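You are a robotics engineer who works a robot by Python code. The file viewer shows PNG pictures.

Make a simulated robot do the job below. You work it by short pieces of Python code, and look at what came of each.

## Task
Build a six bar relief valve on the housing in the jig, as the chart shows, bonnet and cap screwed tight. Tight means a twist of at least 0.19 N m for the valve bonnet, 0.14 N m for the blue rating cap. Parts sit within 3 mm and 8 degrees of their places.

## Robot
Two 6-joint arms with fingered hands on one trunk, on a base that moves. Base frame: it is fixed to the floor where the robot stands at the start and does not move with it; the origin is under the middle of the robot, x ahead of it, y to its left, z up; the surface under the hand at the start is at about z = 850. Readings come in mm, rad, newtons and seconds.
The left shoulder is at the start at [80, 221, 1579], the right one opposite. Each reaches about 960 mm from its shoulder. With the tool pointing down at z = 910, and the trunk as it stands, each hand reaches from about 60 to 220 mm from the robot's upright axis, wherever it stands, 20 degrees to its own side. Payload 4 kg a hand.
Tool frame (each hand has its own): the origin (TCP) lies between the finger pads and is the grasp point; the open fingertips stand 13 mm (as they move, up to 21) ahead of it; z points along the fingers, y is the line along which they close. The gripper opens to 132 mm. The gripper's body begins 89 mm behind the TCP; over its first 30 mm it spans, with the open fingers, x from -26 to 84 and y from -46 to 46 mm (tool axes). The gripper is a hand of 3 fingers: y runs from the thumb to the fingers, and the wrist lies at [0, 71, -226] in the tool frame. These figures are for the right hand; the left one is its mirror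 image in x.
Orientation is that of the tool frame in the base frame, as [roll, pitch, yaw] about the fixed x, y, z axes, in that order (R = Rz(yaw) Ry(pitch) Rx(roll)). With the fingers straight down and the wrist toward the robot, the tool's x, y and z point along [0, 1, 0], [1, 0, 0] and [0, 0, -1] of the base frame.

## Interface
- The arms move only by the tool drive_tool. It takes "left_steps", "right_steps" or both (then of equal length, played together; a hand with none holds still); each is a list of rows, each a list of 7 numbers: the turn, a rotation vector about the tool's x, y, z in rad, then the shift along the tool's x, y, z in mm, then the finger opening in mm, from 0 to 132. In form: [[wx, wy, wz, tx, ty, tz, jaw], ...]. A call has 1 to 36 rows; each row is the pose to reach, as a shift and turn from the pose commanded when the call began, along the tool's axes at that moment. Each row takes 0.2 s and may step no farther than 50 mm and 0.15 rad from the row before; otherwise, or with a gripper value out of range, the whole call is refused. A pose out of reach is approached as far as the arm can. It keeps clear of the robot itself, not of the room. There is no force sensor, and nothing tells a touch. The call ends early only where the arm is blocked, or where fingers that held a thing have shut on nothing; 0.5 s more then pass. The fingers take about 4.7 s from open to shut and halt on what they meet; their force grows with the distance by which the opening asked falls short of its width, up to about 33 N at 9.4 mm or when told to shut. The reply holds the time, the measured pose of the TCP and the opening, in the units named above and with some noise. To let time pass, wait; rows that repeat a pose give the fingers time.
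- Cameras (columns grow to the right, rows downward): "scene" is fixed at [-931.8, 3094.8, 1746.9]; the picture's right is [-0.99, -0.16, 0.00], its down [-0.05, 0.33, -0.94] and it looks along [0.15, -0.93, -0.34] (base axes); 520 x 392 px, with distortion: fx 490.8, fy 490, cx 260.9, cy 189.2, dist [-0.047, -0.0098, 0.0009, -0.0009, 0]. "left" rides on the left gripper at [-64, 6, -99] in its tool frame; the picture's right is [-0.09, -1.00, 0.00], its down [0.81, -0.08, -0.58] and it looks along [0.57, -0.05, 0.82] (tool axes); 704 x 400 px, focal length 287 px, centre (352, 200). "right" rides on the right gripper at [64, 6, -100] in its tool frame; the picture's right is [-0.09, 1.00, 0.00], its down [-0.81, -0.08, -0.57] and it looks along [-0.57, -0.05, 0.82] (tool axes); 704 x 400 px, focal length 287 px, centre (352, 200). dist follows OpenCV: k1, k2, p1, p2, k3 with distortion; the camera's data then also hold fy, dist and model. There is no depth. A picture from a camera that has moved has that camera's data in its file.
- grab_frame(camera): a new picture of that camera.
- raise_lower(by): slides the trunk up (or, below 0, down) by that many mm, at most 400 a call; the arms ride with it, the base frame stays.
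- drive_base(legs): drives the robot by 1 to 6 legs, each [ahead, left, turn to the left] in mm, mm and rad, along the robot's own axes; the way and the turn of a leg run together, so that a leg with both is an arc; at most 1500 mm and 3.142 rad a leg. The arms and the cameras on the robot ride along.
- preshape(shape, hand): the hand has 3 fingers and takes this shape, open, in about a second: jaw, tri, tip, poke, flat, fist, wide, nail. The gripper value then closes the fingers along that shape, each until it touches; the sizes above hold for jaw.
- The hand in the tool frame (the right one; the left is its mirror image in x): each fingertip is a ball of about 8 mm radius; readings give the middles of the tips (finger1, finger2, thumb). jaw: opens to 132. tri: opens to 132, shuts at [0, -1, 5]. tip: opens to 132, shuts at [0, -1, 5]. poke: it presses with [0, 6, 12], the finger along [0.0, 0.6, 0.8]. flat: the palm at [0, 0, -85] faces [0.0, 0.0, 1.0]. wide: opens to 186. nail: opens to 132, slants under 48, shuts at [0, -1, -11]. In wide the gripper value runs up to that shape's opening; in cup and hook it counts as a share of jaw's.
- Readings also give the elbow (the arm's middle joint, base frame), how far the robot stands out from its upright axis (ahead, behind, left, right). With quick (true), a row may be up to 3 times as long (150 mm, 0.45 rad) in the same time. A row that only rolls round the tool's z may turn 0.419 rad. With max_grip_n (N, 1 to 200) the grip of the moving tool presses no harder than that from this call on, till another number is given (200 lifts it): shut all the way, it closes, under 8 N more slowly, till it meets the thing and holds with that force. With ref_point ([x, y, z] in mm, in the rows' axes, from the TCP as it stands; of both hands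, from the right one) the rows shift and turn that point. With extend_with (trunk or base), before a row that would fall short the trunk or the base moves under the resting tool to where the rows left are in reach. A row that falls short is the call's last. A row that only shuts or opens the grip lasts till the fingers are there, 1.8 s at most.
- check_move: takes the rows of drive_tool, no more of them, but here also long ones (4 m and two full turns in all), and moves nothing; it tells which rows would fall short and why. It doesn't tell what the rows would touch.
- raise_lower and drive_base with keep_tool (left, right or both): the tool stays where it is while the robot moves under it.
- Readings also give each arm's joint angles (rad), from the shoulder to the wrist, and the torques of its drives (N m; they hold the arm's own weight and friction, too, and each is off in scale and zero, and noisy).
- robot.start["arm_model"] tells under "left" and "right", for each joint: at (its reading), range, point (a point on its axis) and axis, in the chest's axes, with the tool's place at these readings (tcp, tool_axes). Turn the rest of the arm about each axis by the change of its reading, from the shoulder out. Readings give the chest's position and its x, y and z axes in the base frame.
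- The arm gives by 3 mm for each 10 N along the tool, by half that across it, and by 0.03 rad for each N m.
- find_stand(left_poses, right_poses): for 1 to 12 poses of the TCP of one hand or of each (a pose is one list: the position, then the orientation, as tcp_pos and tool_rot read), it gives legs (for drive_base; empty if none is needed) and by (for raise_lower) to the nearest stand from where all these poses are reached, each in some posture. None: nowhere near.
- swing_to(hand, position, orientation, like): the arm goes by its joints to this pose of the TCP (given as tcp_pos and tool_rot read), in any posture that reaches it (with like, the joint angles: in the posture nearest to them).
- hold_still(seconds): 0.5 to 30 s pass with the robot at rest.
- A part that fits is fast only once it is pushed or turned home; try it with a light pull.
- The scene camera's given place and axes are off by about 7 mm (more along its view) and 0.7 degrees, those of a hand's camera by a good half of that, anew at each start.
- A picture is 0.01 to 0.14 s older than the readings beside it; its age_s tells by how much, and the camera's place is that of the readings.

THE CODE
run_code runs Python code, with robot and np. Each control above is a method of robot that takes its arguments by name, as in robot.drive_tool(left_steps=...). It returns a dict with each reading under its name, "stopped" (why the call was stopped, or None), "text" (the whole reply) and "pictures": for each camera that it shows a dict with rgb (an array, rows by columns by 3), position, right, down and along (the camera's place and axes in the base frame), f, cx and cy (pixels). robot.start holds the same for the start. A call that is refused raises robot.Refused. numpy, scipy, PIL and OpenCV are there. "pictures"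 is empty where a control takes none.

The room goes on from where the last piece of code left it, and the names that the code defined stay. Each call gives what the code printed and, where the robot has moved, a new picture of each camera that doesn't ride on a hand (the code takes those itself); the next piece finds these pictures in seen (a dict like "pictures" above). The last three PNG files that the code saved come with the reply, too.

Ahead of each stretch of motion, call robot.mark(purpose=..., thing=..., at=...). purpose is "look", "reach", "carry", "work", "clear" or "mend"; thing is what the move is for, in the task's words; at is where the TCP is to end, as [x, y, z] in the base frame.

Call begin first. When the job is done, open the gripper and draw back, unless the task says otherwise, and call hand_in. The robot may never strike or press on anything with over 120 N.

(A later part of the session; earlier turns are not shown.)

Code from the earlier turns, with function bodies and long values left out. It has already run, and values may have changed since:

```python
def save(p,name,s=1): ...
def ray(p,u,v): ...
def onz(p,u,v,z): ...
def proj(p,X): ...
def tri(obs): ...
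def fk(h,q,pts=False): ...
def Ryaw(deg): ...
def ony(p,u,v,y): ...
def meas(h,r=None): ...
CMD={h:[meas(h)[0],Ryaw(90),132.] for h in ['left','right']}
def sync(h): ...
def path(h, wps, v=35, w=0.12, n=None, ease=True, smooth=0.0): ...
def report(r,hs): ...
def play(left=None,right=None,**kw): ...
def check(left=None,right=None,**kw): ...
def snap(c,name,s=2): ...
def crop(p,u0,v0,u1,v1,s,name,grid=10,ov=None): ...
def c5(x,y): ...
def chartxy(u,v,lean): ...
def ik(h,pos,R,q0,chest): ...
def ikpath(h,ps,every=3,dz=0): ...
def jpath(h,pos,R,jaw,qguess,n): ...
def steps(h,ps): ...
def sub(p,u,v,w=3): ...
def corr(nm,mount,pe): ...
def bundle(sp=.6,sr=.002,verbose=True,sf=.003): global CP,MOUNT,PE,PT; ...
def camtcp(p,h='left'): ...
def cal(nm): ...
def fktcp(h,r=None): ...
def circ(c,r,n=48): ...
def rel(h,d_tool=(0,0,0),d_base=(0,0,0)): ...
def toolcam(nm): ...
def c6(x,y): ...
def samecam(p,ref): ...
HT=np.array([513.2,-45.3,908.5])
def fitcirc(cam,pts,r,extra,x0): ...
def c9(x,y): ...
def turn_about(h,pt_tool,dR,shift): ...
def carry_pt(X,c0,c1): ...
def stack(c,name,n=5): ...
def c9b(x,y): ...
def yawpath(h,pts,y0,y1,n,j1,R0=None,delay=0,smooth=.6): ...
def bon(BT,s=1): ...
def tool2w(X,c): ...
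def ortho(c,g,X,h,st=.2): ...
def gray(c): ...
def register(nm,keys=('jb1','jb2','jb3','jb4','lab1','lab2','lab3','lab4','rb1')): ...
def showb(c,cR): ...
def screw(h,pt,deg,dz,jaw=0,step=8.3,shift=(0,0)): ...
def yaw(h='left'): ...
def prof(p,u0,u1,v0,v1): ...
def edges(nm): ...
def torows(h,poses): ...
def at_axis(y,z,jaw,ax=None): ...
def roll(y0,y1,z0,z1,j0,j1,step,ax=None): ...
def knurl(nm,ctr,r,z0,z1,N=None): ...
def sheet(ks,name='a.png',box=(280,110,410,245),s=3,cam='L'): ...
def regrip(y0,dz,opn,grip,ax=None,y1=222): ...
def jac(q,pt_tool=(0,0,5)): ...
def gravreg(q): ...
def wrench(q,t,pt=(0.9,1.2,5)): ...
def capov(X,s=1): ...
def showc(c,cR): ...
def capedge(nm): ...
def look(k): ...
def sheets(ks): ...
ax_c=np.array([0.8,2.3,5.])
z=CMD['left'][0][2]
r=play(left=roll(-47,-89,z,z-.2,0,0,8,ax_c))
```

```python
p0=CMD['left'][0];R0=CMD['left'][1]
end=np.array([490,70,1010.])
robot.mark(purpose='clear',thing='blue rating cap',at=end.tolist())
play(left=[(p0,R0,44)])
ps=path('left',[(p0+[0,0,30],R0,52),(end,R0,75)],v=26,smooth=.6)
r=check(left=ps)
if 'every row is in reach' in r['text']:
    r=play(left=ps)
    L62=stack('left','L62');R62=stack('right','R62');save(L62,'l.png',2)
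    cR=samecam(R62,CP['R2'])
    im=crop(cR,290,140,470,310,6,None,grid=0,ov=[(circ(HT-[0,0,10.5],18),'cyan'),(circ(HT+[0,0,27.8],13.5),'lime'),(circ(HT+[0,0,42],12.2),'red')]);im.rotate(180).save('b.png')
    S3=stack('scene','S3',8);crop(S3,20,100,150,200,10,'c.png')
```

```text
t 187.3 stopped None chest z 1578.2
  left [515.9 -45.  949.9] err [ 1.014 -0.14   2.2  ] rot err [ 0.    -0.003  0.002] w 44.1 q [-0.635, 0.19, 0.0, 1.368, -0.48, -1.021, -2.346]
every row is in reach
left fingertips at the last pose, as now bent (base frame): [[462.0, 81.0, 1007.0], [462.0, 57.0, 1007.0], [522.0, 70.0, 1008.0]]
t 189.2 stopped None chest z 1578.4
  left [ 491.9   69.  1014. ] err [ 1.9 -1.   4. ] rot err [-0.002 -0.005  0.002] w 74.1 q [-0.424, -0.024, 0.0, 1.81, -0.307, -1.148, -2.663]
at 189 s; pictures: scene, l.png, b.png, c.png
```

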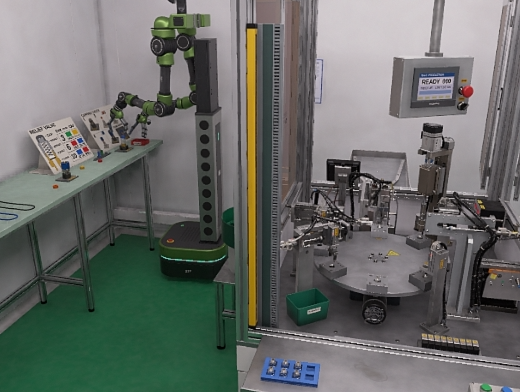

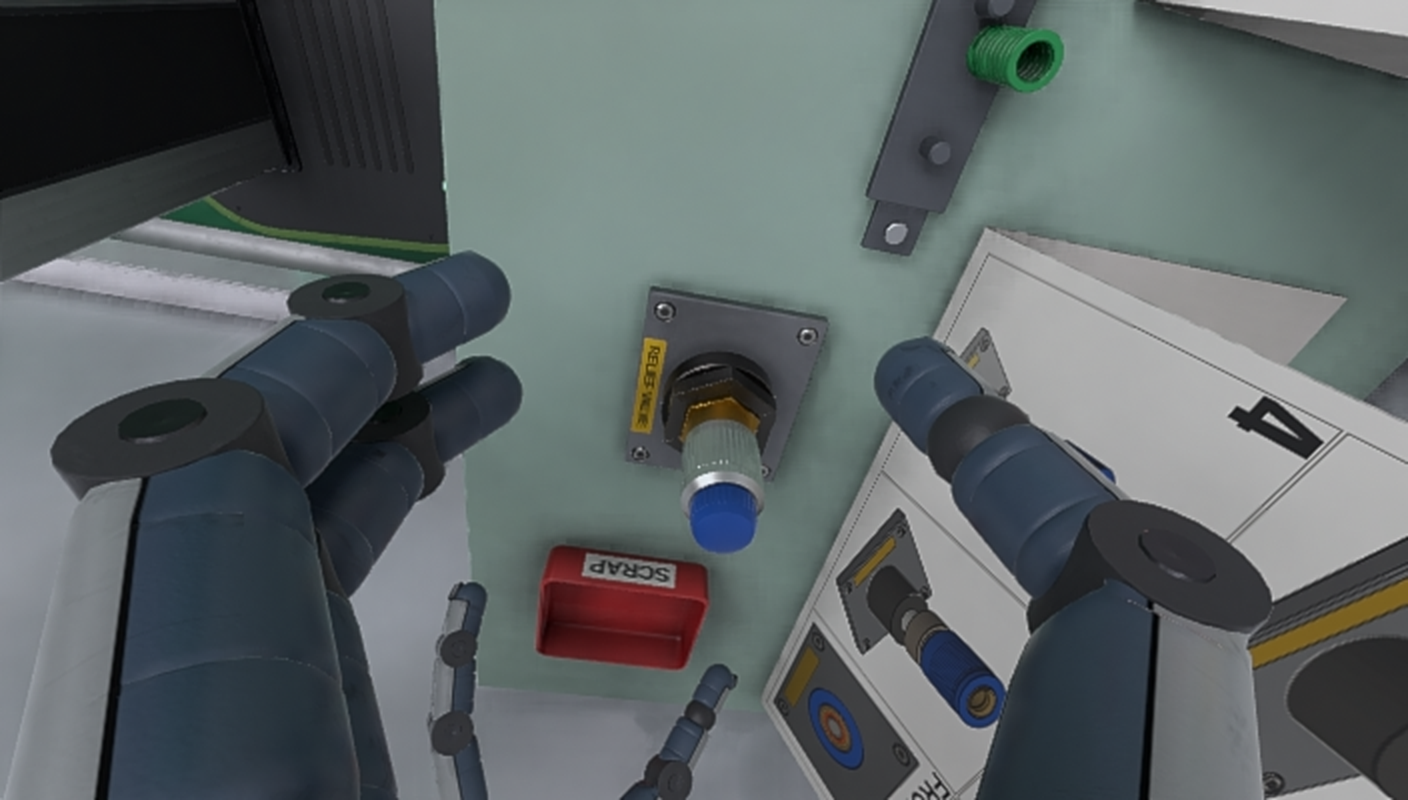

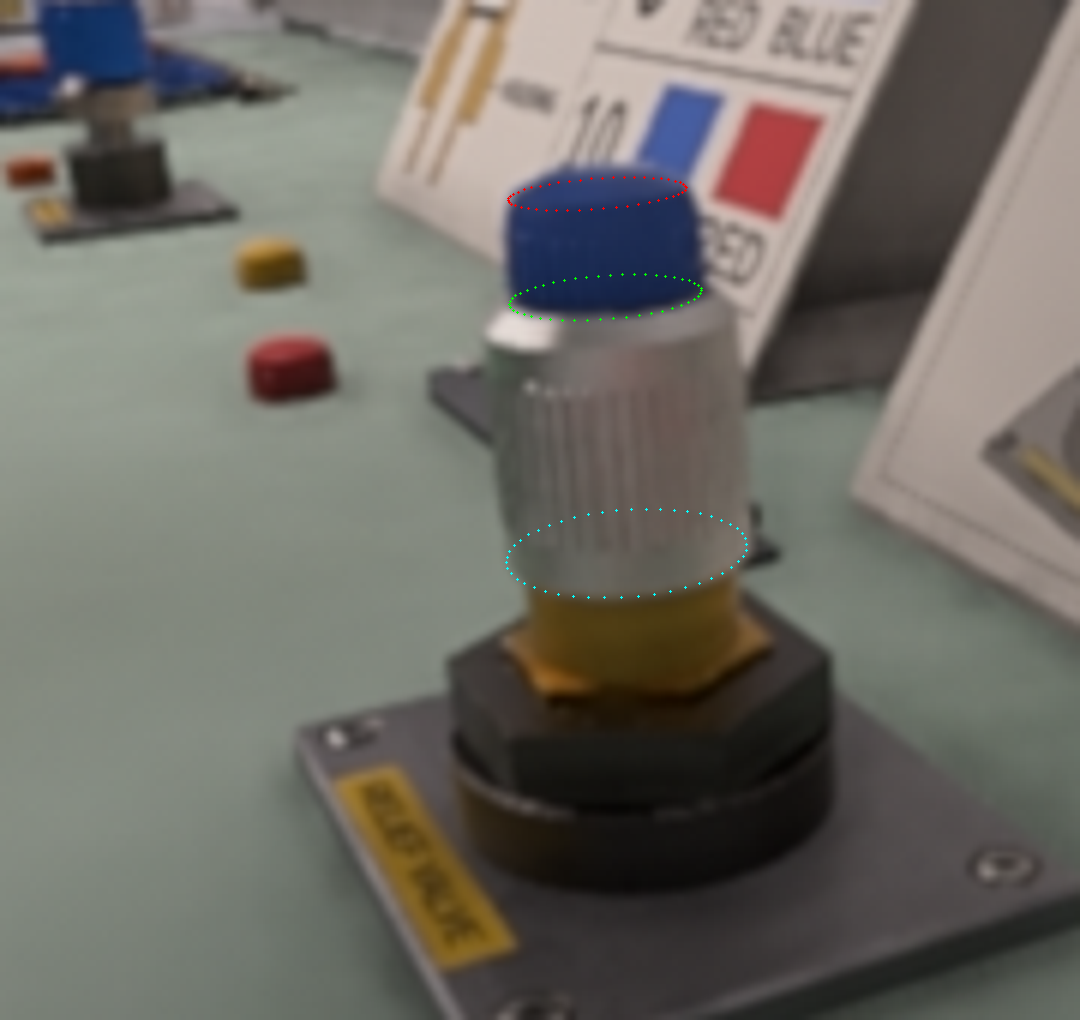

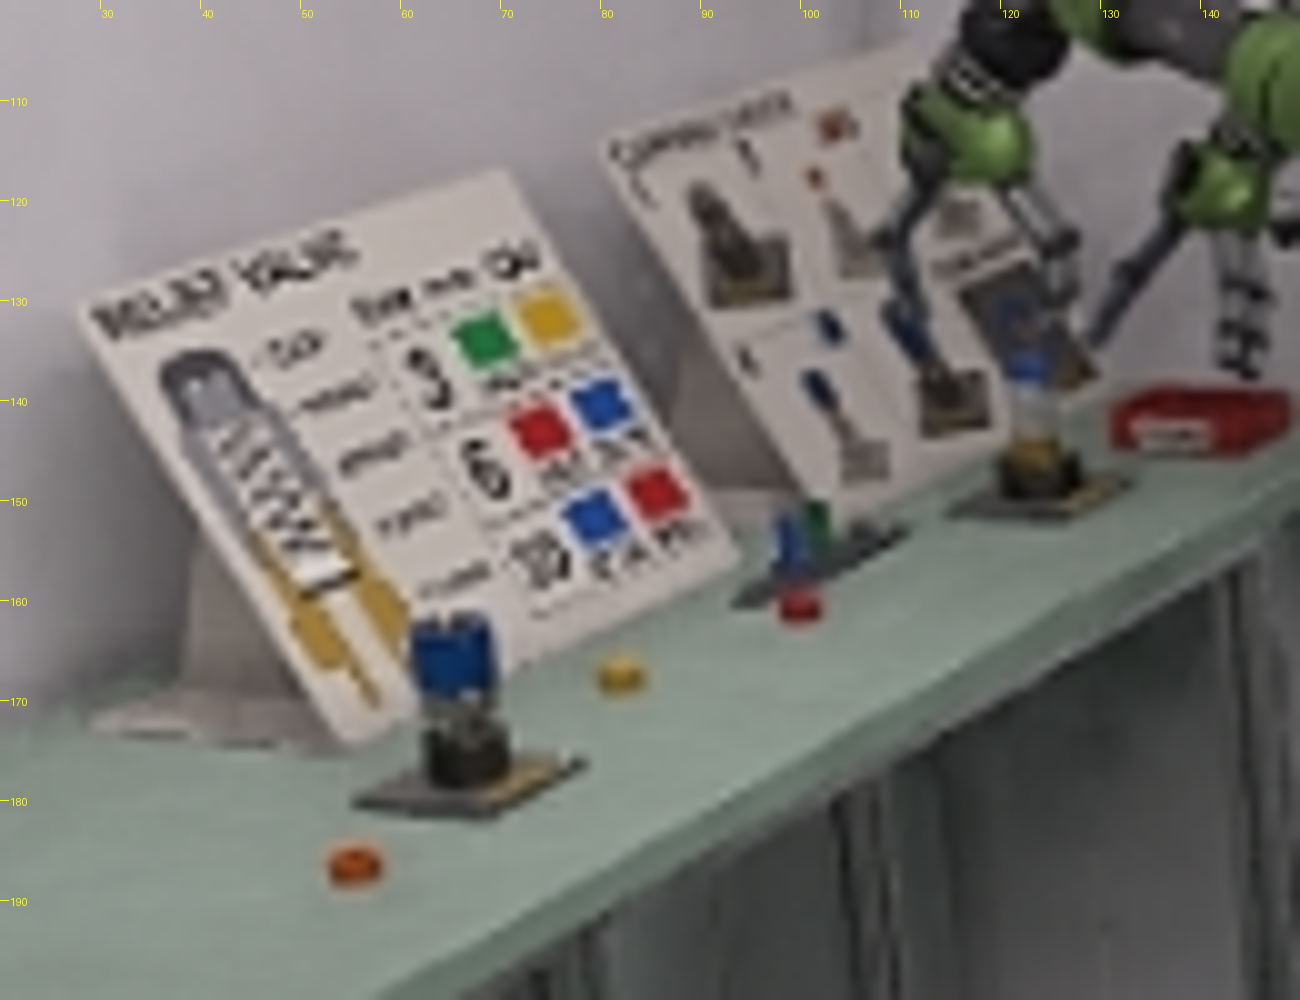

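Request:
hand_in()

```text
Handed in.
```

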